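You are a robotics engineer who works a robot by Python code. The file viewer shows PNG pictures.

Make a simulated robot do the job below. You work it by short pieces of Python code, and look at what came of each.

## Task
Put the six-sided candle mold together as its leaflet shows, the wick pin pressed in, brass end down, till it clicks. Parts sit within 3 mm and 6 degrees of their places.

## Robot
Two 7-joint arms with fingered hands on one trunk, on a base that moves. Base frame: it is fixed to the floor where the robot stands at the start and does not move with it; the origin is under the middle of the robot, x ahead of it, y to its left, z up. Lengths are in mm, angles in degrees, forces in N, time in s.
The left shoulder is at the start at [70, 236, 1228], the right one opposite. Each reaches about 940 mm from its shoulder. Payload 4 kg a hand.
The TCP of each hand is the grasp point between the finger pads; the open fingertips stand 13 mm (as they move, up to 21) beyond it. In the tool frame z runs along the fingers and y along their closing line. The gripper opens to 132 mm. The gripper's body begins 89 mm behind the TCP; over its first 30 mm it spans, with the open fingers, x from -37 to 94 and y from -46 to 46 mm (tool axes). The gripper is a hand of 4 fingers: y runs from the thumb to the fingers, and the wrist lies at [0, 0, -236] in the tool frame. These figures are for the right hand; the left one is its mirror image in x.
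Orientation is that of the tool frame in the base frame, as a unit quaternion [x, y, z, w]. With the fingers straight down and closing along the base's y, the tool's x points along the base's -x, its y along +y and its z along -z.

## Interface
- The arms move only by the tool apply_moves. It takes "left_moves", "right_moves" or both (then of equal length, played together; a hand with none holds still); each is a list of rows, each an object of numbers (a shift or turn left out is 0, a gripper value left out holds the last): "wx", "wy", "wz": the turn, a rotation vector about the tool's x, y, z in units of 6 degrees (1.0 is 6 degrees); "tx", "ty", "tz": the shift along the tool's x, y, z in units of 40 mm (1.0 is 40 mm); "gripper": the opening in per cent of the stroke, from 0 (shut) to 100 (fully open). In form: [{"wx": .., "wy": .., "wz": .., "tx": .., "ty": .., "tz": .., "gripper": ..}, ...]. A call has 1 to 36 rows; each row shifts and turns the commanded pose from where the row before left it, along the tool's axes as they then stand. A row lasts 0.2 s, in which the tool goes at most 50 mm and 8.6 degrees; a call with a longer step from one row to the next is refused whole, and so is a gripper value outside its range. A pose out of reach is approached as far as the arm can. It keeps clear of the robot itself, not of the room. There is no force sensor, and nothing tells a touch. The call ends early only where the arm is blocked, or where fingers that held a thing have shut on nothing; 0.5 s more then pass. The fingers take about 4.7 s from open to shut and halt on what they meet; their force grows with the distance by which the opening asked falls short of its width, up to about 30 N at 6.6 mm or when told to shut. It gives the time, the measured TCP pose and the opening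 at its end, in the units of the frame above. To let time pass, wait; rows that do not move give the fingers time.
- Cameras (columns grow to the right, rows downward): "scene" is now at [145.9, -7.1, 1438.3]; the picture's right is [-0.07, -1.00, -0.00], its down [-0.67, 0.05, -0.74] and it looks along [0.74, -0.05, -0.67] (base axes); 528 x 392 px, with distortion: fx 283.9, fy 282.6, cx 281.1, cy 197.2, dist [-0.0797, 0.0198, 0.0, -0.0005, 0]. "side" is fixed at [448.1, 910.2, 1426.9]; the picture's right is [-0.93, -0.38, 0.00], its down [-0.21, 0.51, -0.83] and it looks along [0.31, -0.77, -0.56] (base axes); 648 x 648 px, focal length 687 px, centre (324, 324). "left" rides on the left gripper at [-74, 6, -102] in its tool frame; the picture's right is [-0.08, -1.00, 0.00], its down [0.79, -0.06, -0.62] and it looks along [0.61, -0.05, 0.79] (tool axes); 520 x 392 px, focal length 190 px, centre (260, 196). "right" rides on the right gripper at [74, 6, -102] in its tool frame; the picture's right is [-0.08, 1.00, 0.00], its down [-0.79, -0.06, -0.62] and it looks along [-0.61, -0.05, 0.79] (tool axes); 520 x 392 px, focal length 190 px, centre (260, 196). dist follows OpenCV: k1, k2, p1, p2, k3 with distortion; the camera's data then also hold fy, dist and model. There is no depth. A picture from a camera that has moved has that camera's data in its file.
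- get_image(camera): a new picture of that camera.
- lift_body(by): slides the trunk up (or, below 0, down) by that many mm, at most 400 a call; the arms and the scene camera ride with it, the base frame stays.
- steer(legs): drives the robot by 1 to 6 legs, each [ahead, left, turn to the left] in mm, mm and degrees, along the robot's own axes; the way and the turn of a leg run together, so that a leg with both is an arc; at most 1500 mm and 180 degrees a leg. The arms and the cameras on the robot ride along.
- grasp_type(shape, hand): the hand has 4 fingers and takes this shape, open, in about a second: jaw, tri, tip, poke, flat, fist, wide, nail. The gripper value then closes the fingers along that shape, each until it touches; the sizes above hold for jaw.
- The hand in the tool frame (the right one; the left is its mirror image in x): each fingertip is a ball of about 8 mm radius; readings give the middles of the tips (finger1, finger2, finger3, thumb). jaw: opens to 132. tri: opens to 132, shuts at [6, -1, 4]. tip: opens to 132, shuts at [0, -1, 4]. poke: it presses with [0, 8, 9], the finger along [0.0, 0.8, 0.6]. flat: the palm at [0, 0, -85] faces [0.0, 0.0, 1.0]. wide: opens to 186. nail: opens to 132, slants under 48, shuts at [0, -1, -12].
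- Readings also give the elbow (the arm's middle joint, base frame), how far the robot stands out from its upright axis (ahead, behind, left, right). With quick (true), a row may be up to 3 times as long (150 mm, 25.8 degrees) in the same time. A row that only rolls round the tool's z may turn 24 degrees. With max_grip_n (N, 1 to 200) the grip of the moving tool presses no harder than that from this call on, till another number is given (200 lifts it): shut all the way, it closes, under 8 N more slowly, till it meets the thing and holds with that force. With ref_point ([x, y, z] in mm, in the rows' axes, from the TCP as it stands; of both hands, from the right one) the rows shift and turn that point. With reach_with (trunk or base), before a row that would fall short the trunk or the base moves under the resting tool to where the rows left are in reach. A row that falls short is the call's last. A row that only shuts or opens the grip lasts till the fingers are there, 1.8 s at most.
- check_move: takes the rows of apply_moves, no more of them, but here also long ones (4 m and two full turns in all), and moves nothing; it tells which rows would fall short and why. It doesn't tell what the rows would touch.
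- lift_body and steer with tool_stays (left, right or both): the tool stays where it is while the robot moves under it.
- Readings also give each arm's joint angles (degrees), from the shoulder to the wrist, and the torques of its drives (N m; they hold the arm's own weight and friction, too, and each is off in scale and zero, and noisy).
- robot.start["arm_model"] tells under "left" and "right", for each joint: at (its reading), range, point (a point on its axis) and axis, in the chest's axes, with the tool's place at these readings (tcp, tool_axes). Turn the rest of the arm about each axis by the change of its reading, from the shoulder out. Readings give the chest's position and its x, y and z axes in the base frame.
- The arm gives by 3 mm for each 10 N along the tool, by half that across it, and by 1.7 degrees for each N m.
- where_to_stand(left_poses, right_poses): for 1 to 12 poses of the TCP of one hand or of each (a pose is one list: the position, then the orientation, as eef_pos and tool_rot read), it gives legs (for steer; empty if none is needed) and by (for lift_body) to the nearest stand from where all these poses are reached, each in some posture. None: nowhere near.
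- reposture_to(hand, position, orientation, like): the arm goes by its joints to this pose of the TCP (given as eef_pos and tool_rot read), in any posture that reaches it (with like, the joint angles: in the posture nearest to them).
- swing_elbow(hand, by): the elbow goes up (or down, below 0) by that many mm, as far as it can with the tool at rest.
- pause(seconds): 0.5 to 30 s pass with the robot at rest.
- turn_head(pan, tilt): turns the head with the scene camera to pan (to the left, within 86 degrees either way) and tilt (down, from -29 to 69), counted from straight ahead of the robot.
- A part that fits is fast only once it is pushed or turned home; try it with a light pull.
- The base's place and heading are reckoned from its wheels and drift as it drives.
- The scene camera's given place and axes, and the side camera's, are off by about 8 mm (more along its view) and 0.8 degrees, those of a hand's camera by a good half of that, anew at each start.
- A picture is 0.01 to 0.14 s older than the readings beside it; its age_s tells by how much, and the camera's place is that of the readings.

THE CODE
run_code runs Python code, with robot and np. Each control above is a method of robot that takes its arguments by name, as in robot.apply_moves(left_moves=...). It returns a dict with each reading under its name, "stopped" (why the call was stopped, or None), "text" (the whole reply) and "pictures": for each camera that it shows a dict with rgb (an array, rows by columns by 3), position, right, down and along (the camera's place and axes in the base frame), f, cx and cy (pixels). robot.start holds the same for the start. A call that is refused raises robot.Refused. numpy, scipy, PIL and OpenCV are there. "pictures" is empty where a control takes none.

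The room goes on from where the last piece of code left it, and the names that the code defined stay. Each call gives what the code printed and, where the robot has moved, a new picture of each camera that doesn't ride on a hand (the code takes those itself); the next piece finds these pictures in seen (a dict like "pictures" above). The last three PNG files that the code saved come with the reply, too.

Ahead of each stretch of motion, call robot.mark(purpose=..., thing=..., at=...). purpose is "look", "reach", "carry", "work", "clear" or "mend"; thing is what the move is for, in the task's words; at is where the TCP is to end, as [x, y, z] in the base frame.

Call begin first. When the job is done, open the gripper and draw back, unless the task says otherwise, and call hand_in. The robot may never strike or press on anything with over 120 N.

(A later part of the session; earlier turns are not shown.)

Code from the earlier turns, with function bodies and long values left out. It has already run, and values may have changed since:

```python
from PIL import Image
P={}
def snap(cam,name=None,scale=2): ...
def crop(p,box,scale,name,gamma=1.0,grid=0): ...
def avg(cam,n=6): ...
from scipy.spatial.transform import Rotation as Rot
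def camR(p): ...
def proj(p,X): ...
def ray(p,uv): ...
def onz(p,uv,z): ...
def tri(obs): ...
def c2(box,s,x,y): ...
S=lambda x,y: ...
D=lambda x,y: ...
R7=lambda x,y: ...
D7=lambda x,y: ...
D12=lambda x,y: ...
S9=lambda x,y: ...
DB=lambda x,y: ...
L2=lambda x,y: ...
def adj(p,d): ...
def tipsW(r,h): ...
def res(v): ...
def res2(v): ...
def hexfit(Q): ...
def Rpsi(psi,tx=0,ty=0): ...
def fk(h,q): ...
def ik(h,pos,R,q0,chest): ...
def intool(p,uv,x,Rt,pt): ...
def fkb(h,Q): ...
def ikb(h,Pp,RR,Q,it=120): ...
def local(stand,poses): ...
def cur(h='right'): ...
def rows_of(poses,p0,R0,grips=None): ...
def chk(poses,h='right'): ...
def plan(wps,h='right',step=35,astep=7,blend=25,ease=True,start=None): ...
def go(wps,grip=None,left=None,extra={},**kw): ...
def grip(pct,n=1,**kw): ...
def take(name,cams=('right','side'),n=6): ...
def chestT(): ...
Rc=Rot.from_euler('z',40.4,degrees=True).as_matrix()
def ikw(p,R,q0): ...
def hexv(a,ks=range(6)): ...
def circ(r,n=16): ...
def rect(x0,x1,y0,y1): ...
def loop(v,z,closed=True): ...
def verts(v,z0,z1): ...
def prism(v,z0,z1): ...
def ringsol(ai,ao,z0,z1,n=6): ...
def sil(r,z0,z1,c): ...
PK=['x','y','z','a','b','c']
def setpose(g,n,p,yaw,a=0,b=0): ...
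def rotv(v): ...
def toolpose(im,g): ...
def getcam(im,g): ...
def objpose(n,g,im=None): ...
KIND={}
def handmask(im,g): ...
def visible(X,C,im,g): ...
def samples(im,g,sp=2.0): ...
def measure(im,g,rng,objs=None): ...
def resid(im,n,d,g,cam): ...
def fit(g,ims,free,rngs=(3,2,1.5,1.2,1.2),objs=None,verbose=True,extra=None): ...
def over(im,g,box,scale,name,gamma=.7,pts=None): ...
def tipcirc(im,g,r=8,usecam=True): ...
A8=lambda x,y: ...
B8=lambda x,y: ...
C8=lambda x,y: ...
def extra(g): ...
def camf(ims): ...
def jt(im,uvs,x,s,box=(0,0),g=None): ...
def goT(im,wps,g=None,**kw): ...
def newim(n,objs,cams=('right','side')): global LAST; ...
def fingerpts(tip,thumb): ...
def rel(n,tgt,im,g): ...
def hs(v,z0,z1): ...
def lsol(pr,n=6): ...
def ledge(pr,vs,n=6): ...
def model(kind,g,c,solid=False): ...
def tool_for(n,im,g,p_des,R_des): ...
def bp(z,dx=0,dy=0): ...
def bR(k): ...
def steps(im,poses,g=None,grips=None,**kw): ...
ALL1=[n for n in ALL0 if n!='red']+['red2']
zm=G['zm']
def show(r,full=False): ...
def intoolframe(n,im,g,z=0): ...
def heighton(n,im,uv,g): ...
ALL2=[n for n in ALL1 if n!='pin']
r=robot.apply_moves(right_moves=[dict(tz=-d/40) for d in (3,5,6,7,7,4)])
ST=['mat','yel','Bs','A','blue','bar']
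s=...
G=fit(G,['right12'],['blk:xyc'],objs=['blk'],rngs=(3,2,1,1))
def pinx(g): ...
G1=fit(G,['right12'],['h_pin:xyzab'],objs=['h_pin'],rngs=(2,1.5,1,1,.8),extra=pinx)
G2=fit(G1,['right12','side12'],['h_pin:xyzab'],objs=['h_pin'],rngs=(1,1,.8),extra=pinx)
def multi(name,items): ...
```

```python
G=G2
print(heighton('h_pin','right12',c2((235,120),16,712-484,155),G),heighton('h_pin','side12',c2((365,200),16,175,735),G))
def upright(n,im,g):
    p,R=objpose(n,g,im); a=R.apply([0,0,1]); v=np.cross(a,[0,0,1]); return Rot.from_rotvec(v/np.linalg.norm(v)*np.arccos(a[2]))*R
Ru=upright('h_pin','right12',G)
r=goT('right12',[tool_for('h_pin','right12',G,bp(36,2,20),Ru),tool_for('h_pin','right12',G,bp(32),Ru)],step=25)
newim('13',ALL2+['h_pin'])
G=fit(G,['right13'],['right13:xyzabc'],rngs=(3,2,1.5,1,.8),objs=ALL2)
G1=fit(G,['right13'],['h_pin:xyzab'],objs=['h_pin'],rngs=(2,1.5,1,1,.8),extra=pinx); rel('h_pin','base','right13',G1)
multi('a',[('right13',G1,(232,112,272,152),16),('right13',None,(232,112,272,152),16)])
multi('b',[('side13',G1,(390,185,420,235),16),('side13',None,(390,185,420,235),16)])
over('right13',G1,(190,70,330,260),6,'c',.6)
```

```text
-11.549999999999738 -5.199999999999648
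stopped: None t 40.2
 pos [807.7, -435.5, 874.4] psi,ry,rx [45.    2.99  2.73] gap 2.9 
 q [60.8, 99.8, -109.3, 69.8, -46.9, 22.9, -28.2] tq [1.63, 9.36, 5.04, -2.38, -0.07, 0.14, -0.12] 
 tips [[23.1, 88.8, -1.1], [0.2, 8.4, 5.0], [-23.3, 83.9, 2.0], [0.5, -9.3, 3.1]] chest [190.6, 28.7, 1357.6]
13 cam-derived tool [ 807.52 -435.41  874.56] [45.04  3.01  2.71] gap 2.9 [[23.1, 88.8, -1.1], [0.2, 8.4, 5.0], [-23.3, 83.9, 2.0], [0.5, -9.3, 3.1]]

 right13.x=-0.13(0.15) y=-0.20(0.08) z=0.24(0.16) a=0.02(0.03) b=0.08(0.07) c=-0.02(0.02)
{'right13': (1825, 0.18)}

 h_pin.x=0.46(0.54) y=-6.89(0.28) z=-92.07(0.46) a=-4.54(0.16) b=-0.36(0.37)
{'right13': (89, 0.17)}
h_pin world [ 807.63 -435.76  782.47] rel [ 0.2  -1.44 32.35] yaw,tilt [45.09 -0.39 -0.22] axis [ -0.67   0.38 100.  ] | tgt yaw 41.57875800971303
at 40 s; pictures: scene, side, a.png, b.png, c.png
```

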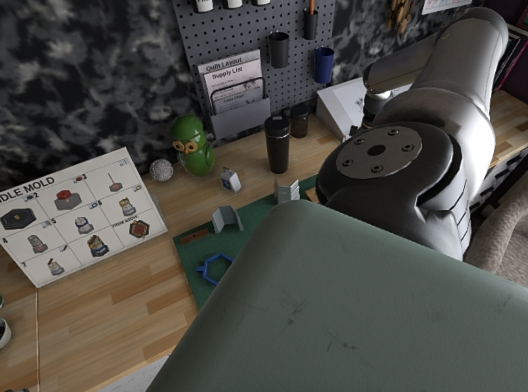

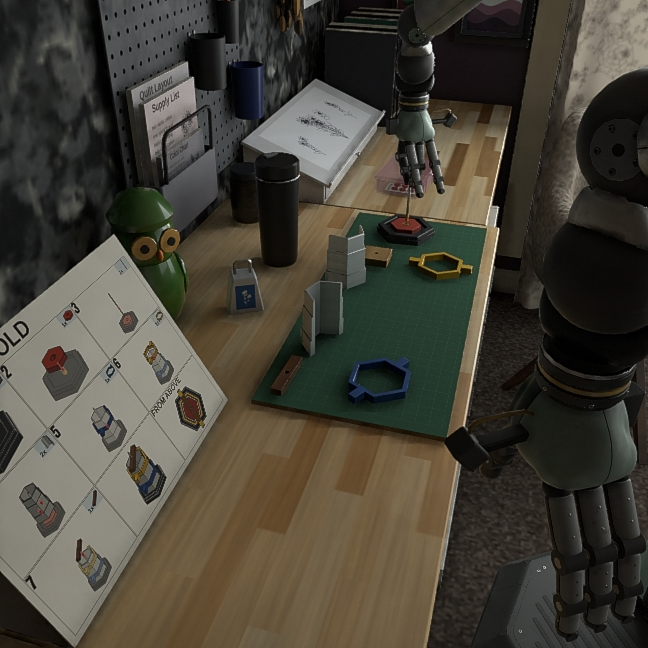

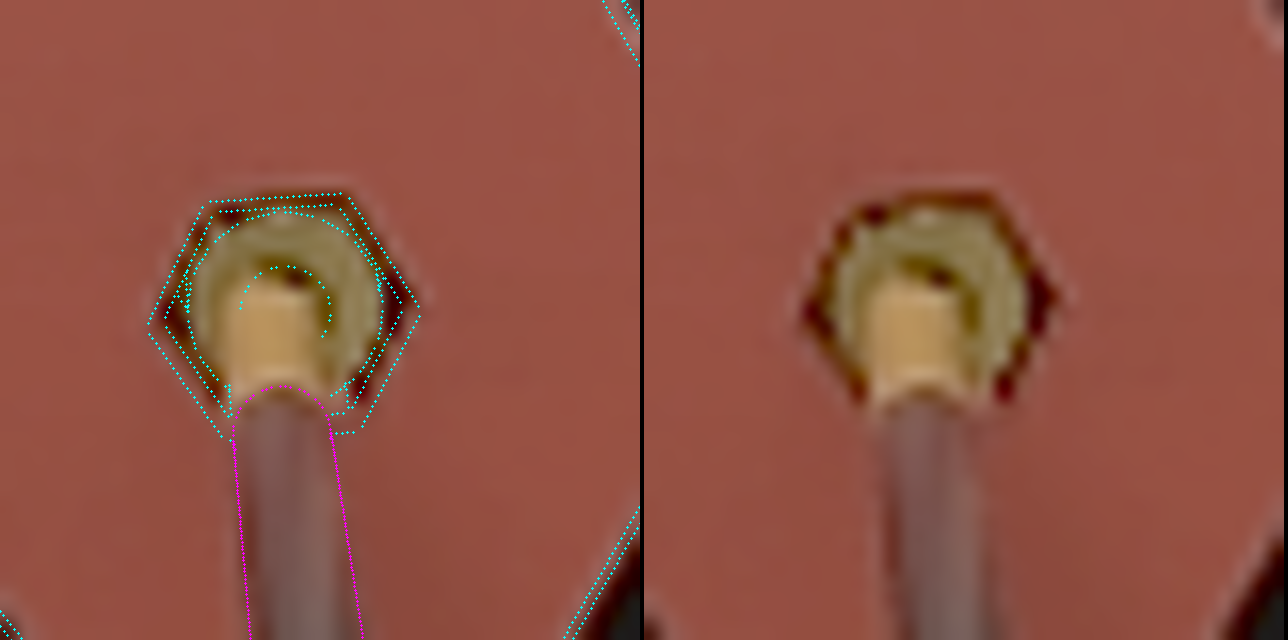

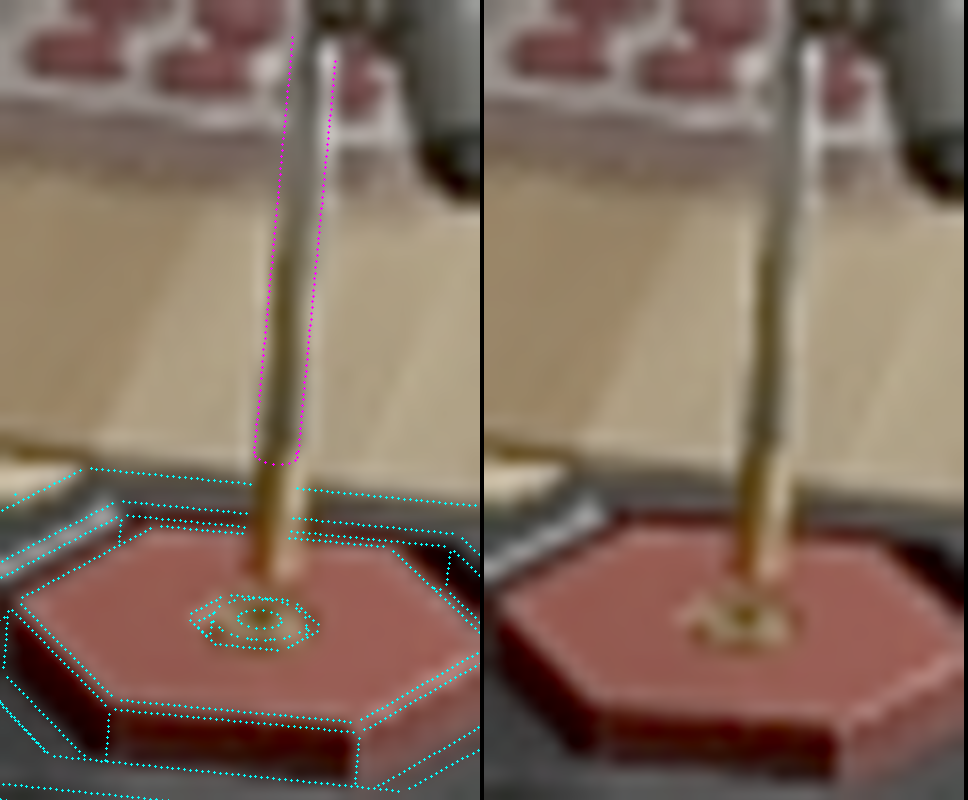

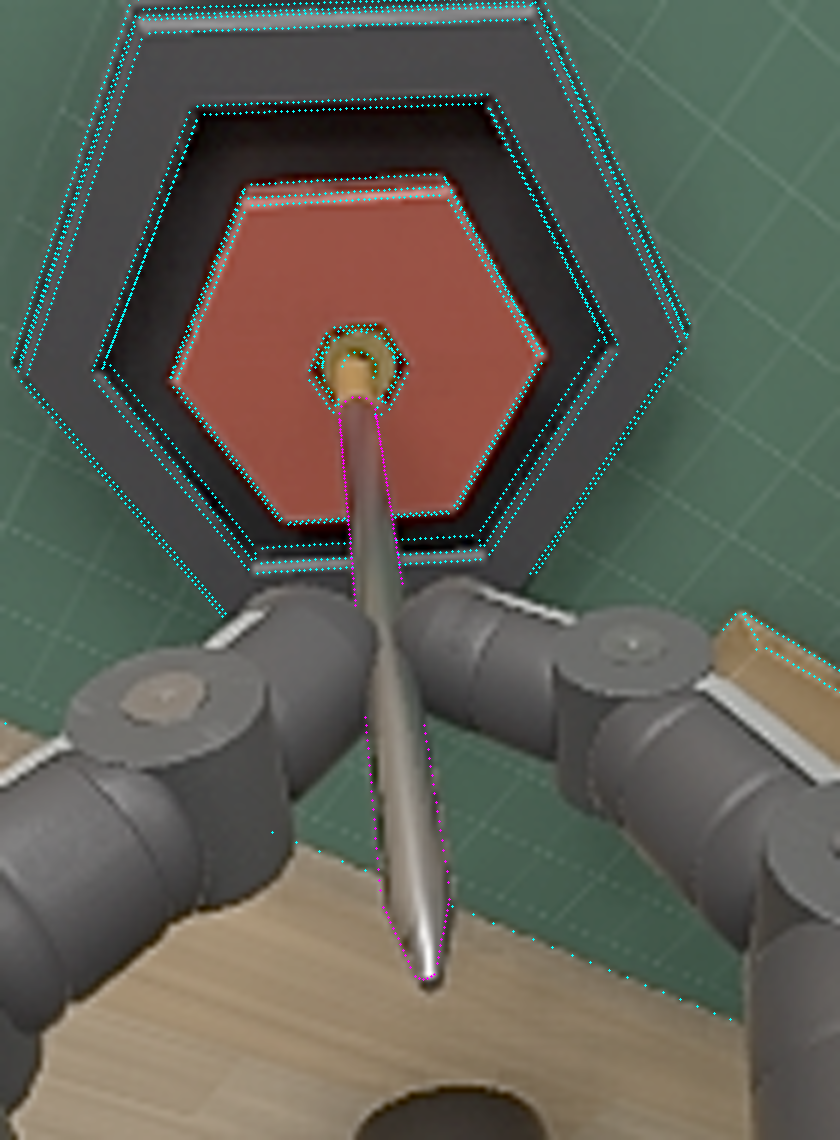

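```python
G=G1
Ru=upright('h_pin','right13',G)
robot.mark(purpose='work',thing='press the wick pin into the brass socket',at=[807.5,-434.3,zm+104])
r=steps('right13',[tool_for('h_pin','right13',G,bp(z),Ru) for z in (31,29,27,25,23,21,19.5)])
def pinlook(n,pic=True):
    global G
    newim(n,ALL2+['h_pin']); im='right'+n
    G=fit(G,[im],[im+':xyzabc'],rngs=(3,2,1.5,1),objs=ALL2,verbose=False)
    G=fit(G,[im],[im+':xyzabc','base:xyc','red2:xyc'],rngs=(1.5,1,.8),objs=ALL2)
    G=fit(G,[im],['h_pin:xyzab'],objs=['h_pin'],rngs=(3,2,1.5,1,1,.8),extra=pinx); rel('h_pin','base',im,G); print('tool',toolpose(im,G)[0])
    multi('a',[(im,G,(232,112,272,152),14),(im,None,(232,112,272,152),14),('side'+n,None,(390,195,420,235),14)])
    over(im,G,(190,70,330,260),5,'c',.6)
pinlook('14')
```

```text
stopped: None t 41.8
 pos [807.0, -433.1, 862.4] psi,ry,rx [44.99  3.61  2.72] gap 2.9 
 q [60.0, 97.7, -111.2, 68.1, -44.6, 24.3, -26.8] tq [2.03, 8.57, 4.5, -2.52, -0.07, 0.25, -0.08] 
 tips [[23.1, 88.8, -1.1], [0.2, 8.4, 5.0], [-23.3, 83.9, 2.0], [0.5, -9.3, 3.1]] chest [190.6, 28.8, 1357.6]
14 cam-derived tool [ 807.32 -433.2   862.4 ] [44.98  3.58  2.75] gap 2.9 [[23.1, 88.8, -1.1], [0.2, 8.4, 5.0], [-23.3, 83.9, 2.0], [0.5, -9.3, 3.1]]

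 right14.x=0.64(0.22) y=-0.09(0.12) z=-0.13(0.16) a=0.10(0.04) b=-0.03(0.07) c=0.02(0.04)
 base.x=807.45(0.16) y=-434.10(0.12) c=41.69(0.16)
 red2.x=808.00(0.19) y=-433.33(0.15) c=102.62(0.48)
{'right14': (1831, 0.18)}

 h_pin.x=0.43(0.55) y=-7.05(0.28) z=-92.06(0.46) a=-4.63(0.16) b=-0.35(0.37)
{'right14': (86, 0.14)}
h_pin world [ 807.55 -433.37  769.94] rel [ 0.1   0.73 19.83] yaw,tilt [45.09  0.02 -0.17] axis [  0.04   0.3  100.  ] | tgt yaw 41.69215746434215
tool [ 807.96 -433.29  862.27]
at 42 s; pictures: scene, side, a.png, c.png
```

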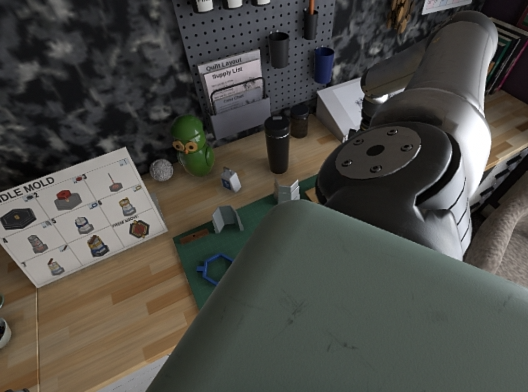

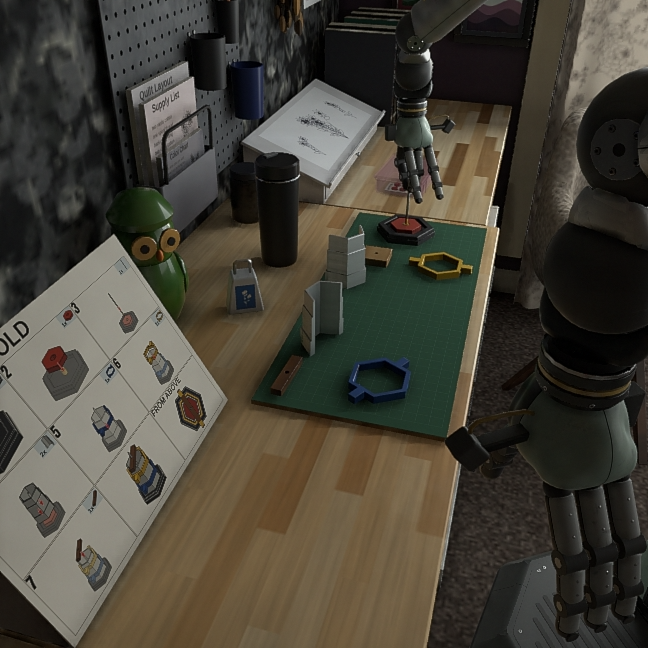

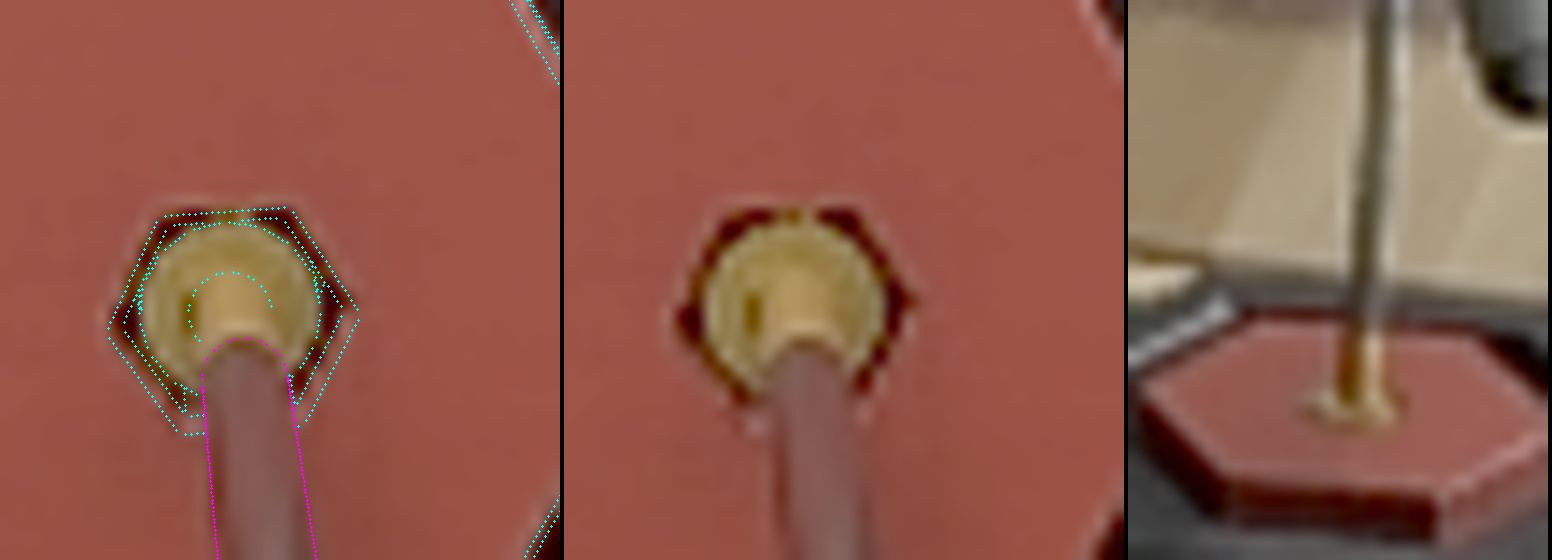

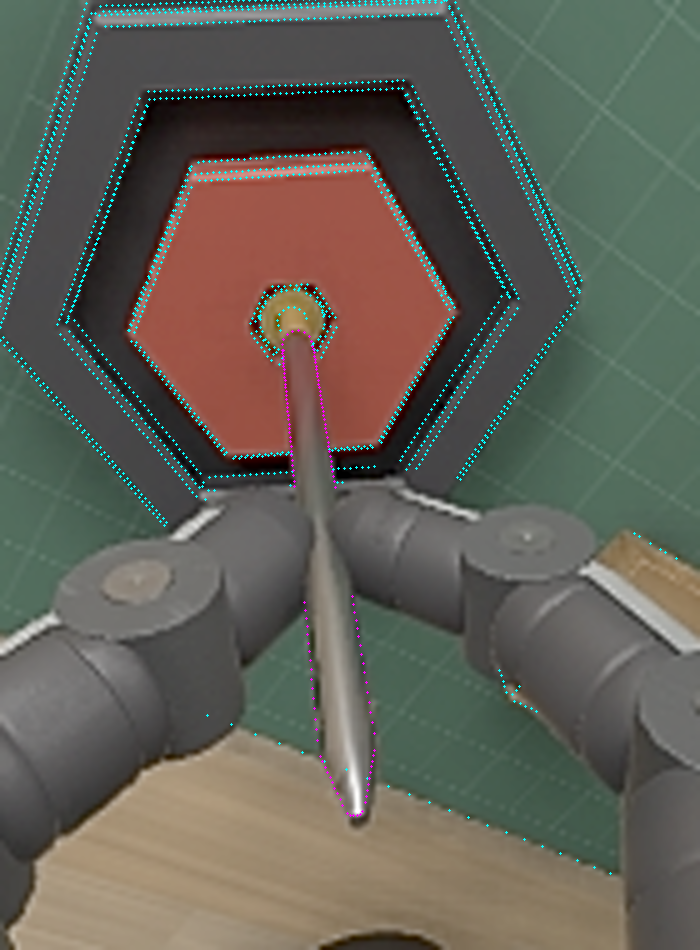

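```python
Rn=objpose('h_pin',G,'right14')[1]
r=steps('right14',[tool_for('h_pin','right14',G,bp(z),Rn) for z in (18.5,16.5,14.5,12.5,11,9.5,8)])
pinlook('15')
```

```text
stopped: None t 43.4
 pos [809.1, -433.8, 855.0] psi,ry,rx [44.99  3.4   2.81] gap 3.4 
 q [59.2, 96.2, -112.9, 66.4, -42.1, 25.7, -25.8] tq [0.44, 6.6, 2.31, -1.83, 0.09, -0.14, -0.08] 
 tips [[23.1, 88.8, -1.1], [0.4, 8.0, 4.3], [-23.3, 83.9, 2.0], [0.1, -8.9, 2.2]] chest [188.6, 30.6, 1358.2]
15 cam-derived tool [ 808.84 -434.    855.31] [44.97  3.4   2.82] gap 3.4 [[23.1, 88.8, -1.1], [0.4, 8.0, 4.3], [-23.3, 83.9, 2.0], [0.1, -8.9, 2.2]]

 right15.x=-0.32(0.21) y=-0.33(0.11) z=-0.44(0.16) a=0.05(0.03) b=0.05(0.07) c=0.07(0.04)
 base.x=807.66(0.16) y=-434.08(0.12) c=41.68(0.16)
 red2.x=808.19(0.19) y=-433.26(0.15) c=102.54(0.46)
{'right15': (1914, 0.18)}

 h_pin.x=2.01(0.57) y=-6.42(0.27) z=-91.96(0.56) a=-4.36(0.16) b=-1.38(0.38)
{'right15': (85, 0.18)}
h_pin world [ 808.94 -432.82  762.68] rel [ 1.28  1.26 12.56] yaw,tilt [45.09 -0.6   0.77] axis [-1.06 -1.34 99.99] | tgt yaw 41.677476859794936
tool [ 808.52 -434.32  854.87]
at 43 s; pictures: scene, side, a.png, c.png
```

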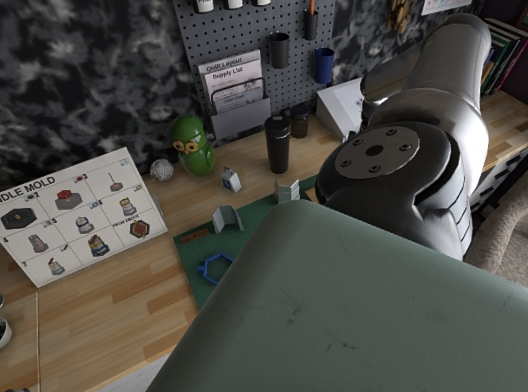

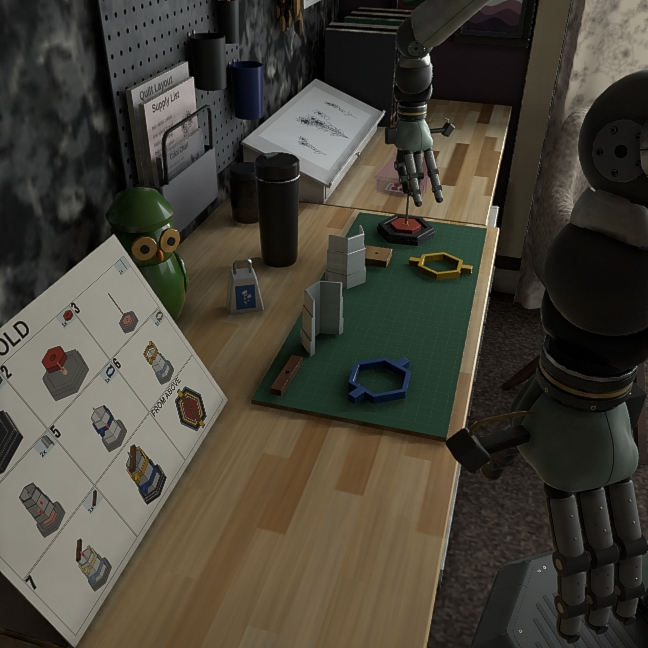

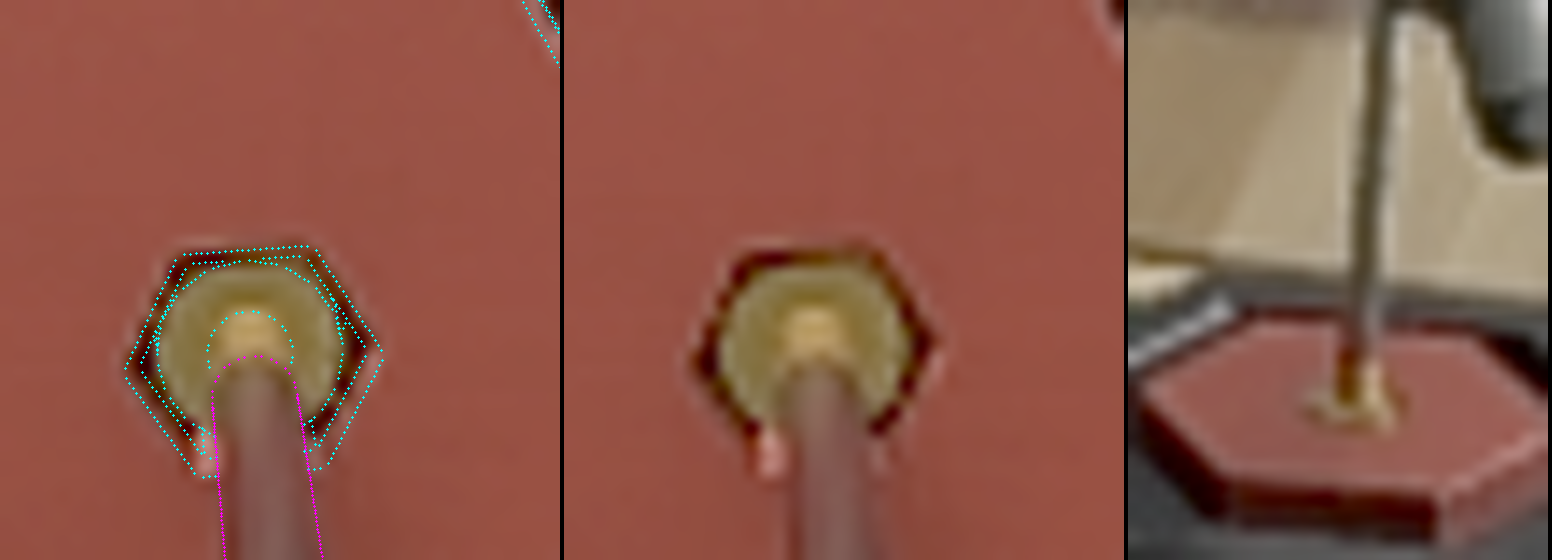

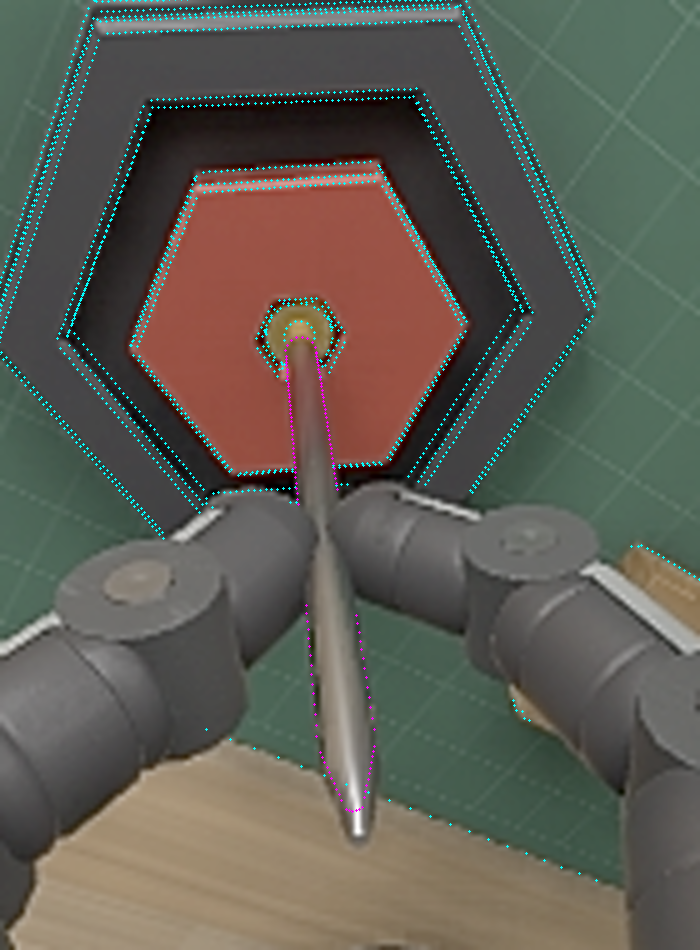

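```python
G['h_pin.z']=-88.7;G['h_pin.x']=.5;G['h_pin.b']=-.4
G=fit(G,['right15'],['h_pin:xyzab'],objs=['h_pin'],rngs=(2,1.5,1,1,.8),extra=pinx); rel('h_pin','base','right15',G)
def force(rd,rd0):
    q=np.array(rd['right_joint angles']); p,R,pts,ax=fkb('right',q[None]); J=np.cross(ax[0],p[0]-pts[0])/1000
    dt=np.array(rd['right_joint torques'])-np.array(rd0['right_joint torques']); return -Rc@np.linalg.lstsq(J,dt,rcond=None)[0]
print('force on hand',force(P['right15']['rd'],P['right14']['rd']),force(P['right15']['rd'],P['right13']['rd']))
g13=dict(G1); print('tip local z from side13',[heighton('h_pin','side13',c2((390,185),16,268,y),g13) for y in (575,585,595)], 'boundary',heighton('h_pin','side13',c2((390,185),16,277,452),g13))
multi('a',[('right15',G,(245,205,275,245),14),('right15',G,(232,112,272,152),14),('side15',G,(390,195,420,235),14)])
multi('b',[('side12',None,(368,230,384,252),30),('side13',None,(398,207,414,229),30),('side15',None,(398,207,414,229),30)])
```

```text
h_pin.x=0.94(0.56) y=-6.15(0.25) z=-89.49(0.47) a=-4.27(0.15) b=-0.70(0.39)
{'right15': (89, 0.16)}
h_pin world [ 808.14 -433.51  765.17] rel [ 0.48  0.57 15.05] yaw,tilt [45.12 -0.06  0.35] axis [ -0.11  -0.61 100.  ] | tgt yaw 41.677476859794936
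force on hand [-0.14  1.65 10.92] [-0.82  1.81 13.5 ]
tip local z from side13 [np.float64(-2.54999999999961), np.float64(-4.049999999999631), np.float64(-5.5499999999996525)] boundary 15.950000000000657
at 43 s; pictures: a.png, b.png
```

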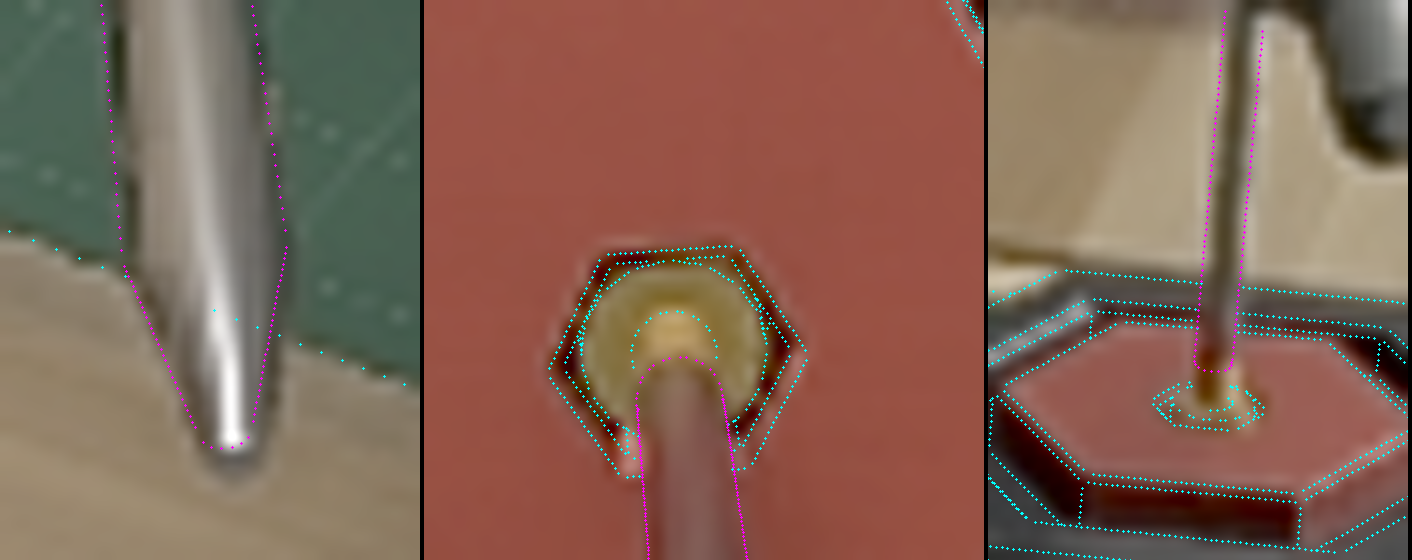

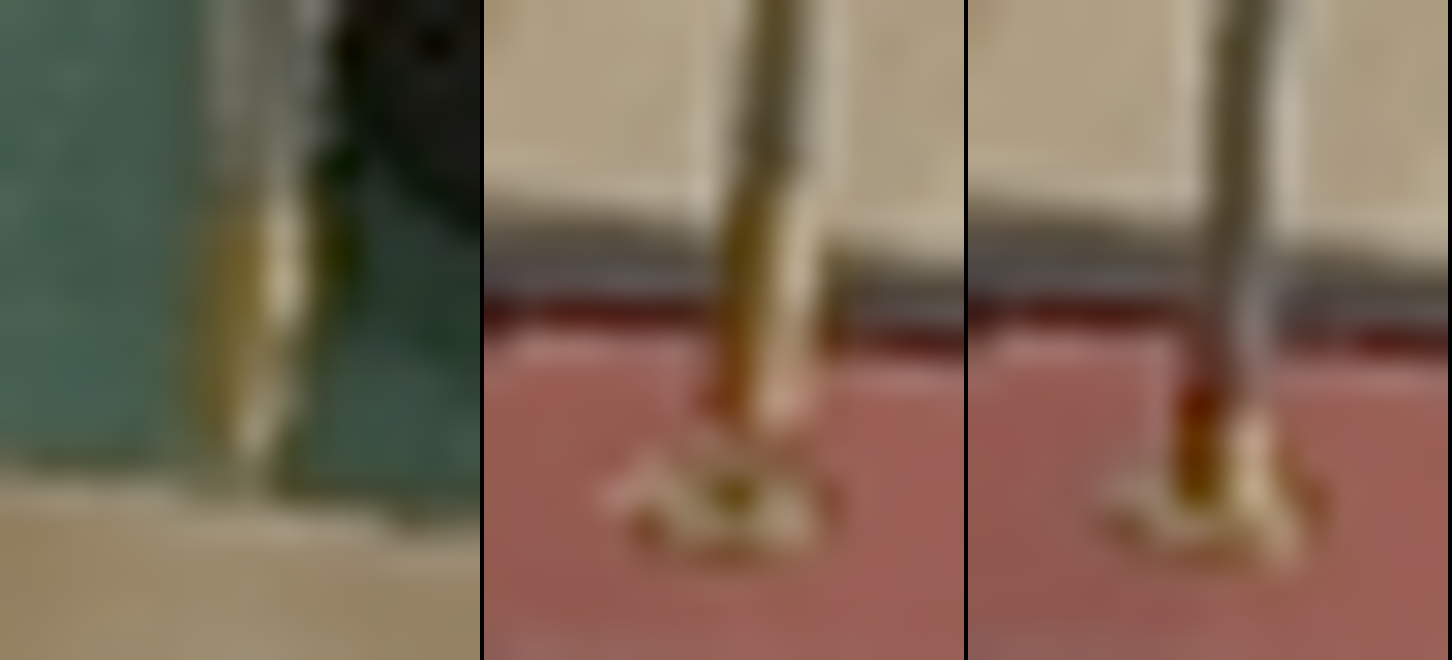

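```python
def shift(ds,**kw):
    p0,R0=cur(); p=p0+np.cumsum(np.array(ds,float),0); r=robot.apply_moves(right_moves=rows_of([(x,R0) for x in p],p0,R0,kw.pop('grips',None)),**kw); show(r); return r
r=shift([(0,0,-1),(0,0,-1.5),(0,0,-1.5)],max_grip_n=30,grips=[0,0,0])
G['h_pin.z']+=1
pinlook('16'); print('force',force(P['right16']['rd'],P['right14']['rd']))
multi('b',[('right16',G,(245,205,275,245),14)])
```

```text
stopped: None t 44.4
 pos [808.2, -435.2, 853.0] psi,ry,rx [44.99  3.29  2.86] gap 4.2 
 q [58.9, 95.8, -113.3, 66.0, -41.3, 26.0, -25.3] tq [0.39, 4.82, 1.55, -1.06, -0.06, -0.07, -0.1] 
 tips [[23.1, 88.8, -1.1], [0.4, 8.0, 4.3], [-22.7, 89.1, -1.4], [0.5, -8.5, 1.7]] chest [188.1, 30.7, 1358.2]
16 cam-derived tool [ 808.41 -435.15  852.73] [44.93  3.37  2.86] gap 4.2 [[23.1, 88.8, -1.1], [0.4, 8.0, 4.3], [-22.7, 89.1, -1.4], [0.5, -8.5, 1.7]]

 right16.x=0.17(0.21) y=0.42(0.12) z=-0.35(0.16) a=0.02(0.03) b=0.01(0.07) c=-0.02(0.04)
 base.x=807.55(0.17) y=-434.14(0.12) c=41.69(0.16)
 red2.x=808.11(0.19) y=-433.38(0.15) c=102.51(0.45)
{'right16': (1831, 0.18)}

 h_pin.x=0.96(0.57) y=-5.48(0.26) z=-87.25(0.53) a=-4.29(0.15) b=-0.73(0.41)
{'right16': (88, 0.15)}
h_pin world [ 807.98 -433.53  764.97] rel [ 0.43  0.61 14.85] yaw,tilt [44.99 -0.17  0.36] axis [ -0.3   -0.63 100.  ] | tgt yaw 41.685284557214864
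tool [ 808.57 -434.73  852.38]
force [-0.18  1.15 16.04]
at 44 s; pictures: scene, side, a.png, c.png, b.png
```

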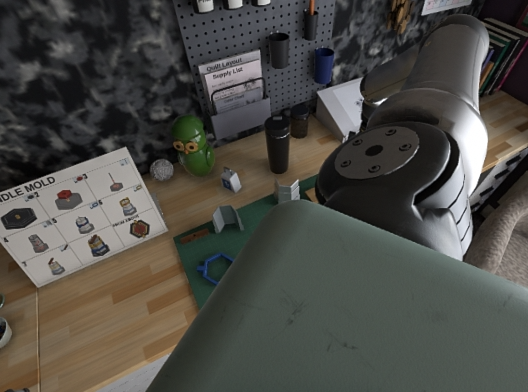

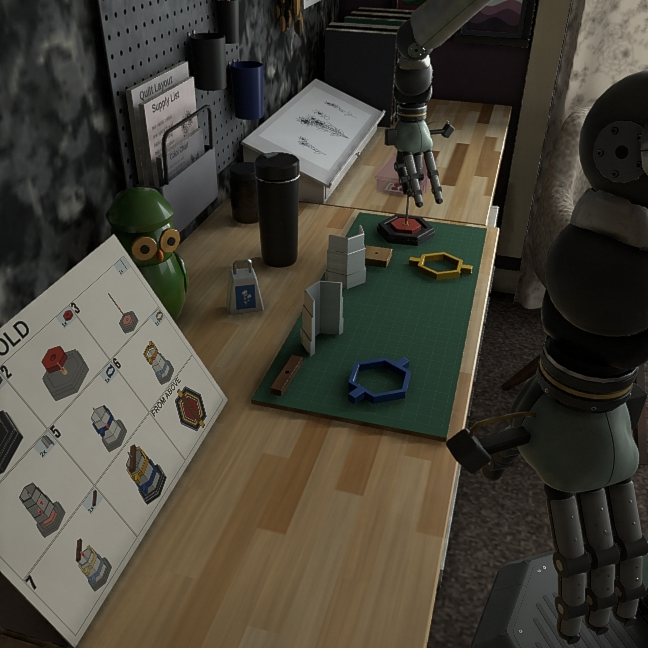

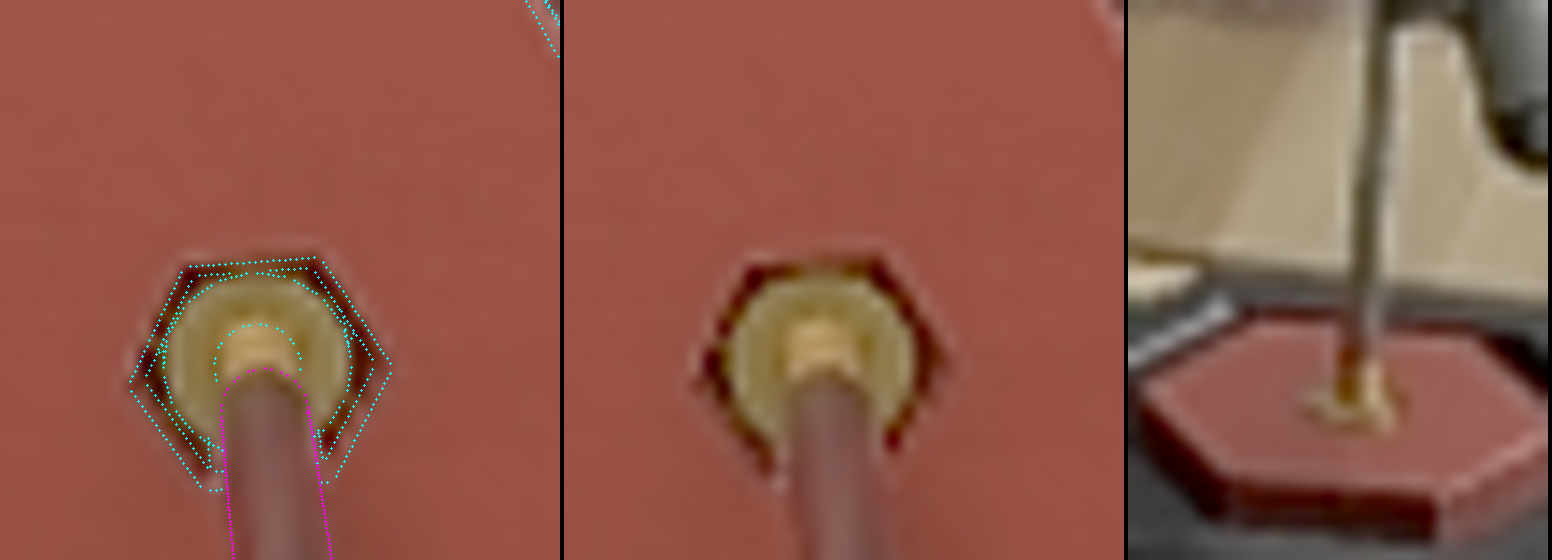

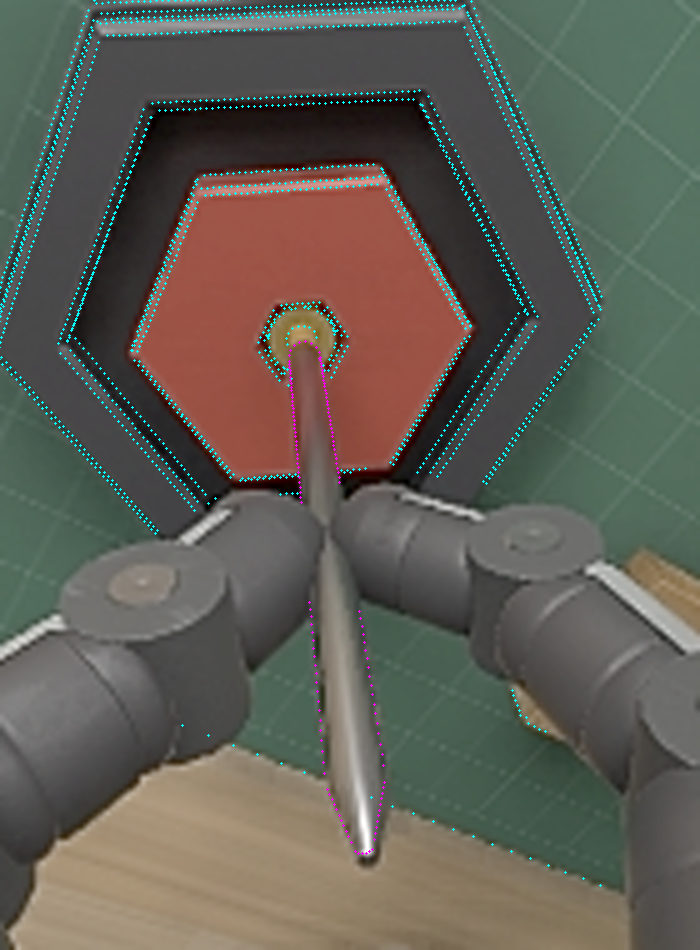

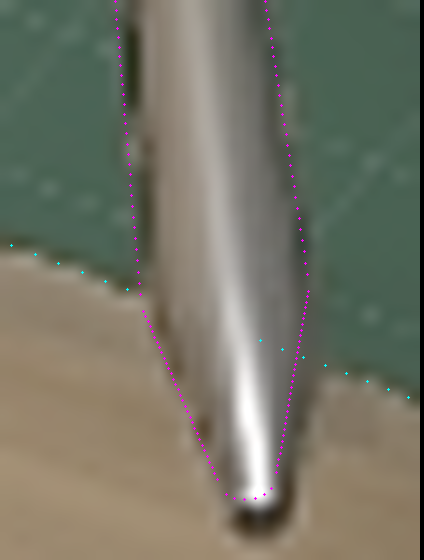

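```python
robot.mark(purpose='work',thing='light pull on the wick pin to check that it has clicked',at=[808,-434,858.5])
r=shift([(0,0,3),(0,0,3),(0,0,2.5),(0,0,2),(0,0,1.5)],max_grip_n=20,grips=[0]*5)
newim('17',ALL2+['h_pin']); im='right17'
G=fit(G,[im],[im+':xyzabc'],rngs=(3,2,1.5,1),objs=ST+['blk'],verbose=False)
G1=fit(G,[im],['base:xyzabc','red2:xyzabc'],rngs=(2.5,2,1.5,1,.8,.8),objs=['base','red2'])
G1['h_pin.z']-=2
G1=fit(G1,[im],['h_pin:xyzab'],objs=['h_pin'],rngs=(3,2,1.5,1,1,.8),extra=pinx); rel('h_pin','base',im,G1); print('tool',toolpose(im,G)[0])
print('force',force(P[im]['rd'],P['right14']['rd']))
multi('a',[(im,G1,(232,112,272,152),12),(im,None,(232,112,272,152),12),(im,G1,(245,205,275,245),12)])
multi('b',[('side16',None,(378,205,438,250),12),('side17',None,(378,205,438,250),12)])
over(im,G1,(180,60,330,260),5,'c',.6)
```

```text
stopped: None t 45.7
 pos [807.7, -435.6, 854.9] psi,ry,rx [44.98  3.55  2.87] gap 2.8 
 q [59.1, 96.8, -111.8, 67.4, -43.0, 24.9, -26.0] tq [3.25, 10.3, 5.62, -2.98, -0.03, 0.41, -0.03] 
 tips [[23.1, 88.8, -1.1], [-0.2, 8.1, 4.9], [-22.7, 89.1, -1.4], [0.3, -9.3, 3.0]] chest [189.7, 28.5, 1357.3]
17 cam-derived tool [ 808.37 -435.2   855.41] [45.    3.54  2.84] gap 2.8 [[23.1, 88.8, -1.1], [-0.2, 8.1, 4.9], [-22.7, 89.1, -1.4], [0.3, -9.3, 3.0]]

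 base.x=807.72(0.11) y=-433.57(0.12) z=-0.42(0.28) a=1.61(0.46) b=-0.83(0.42) c=41.61(0.15)
 red2.x=807.78(0.23) y=-433.37(0.24) z=12.28(0.69) a=0.39(1.02) b=0.91(0.93) c=102.52(0.47)
{'right17': (1136, 0.18)}

 h_pin.x=0.81(0.56) y=-6.63(0.28) z=-90.36(0.51) a=-4.97(0.16) b=-0.60(0.39)
{'right17': (88, 0.27)}
h_pin world [ 807.96 -433.91  764.61] rel [ 0.24 -0.34 14.91] yaw,tilt [45.12 -0.31 -0.18] axis [ -0.55   0.32 100.  ] | tgt yaw 41.62004574304318
tool [ 808.42 -434.38  855.21]
force [ 0.2  -0.77 -7.6 ]
at 46 s; pictures: scene, side, a.png, b.png, c.png
```

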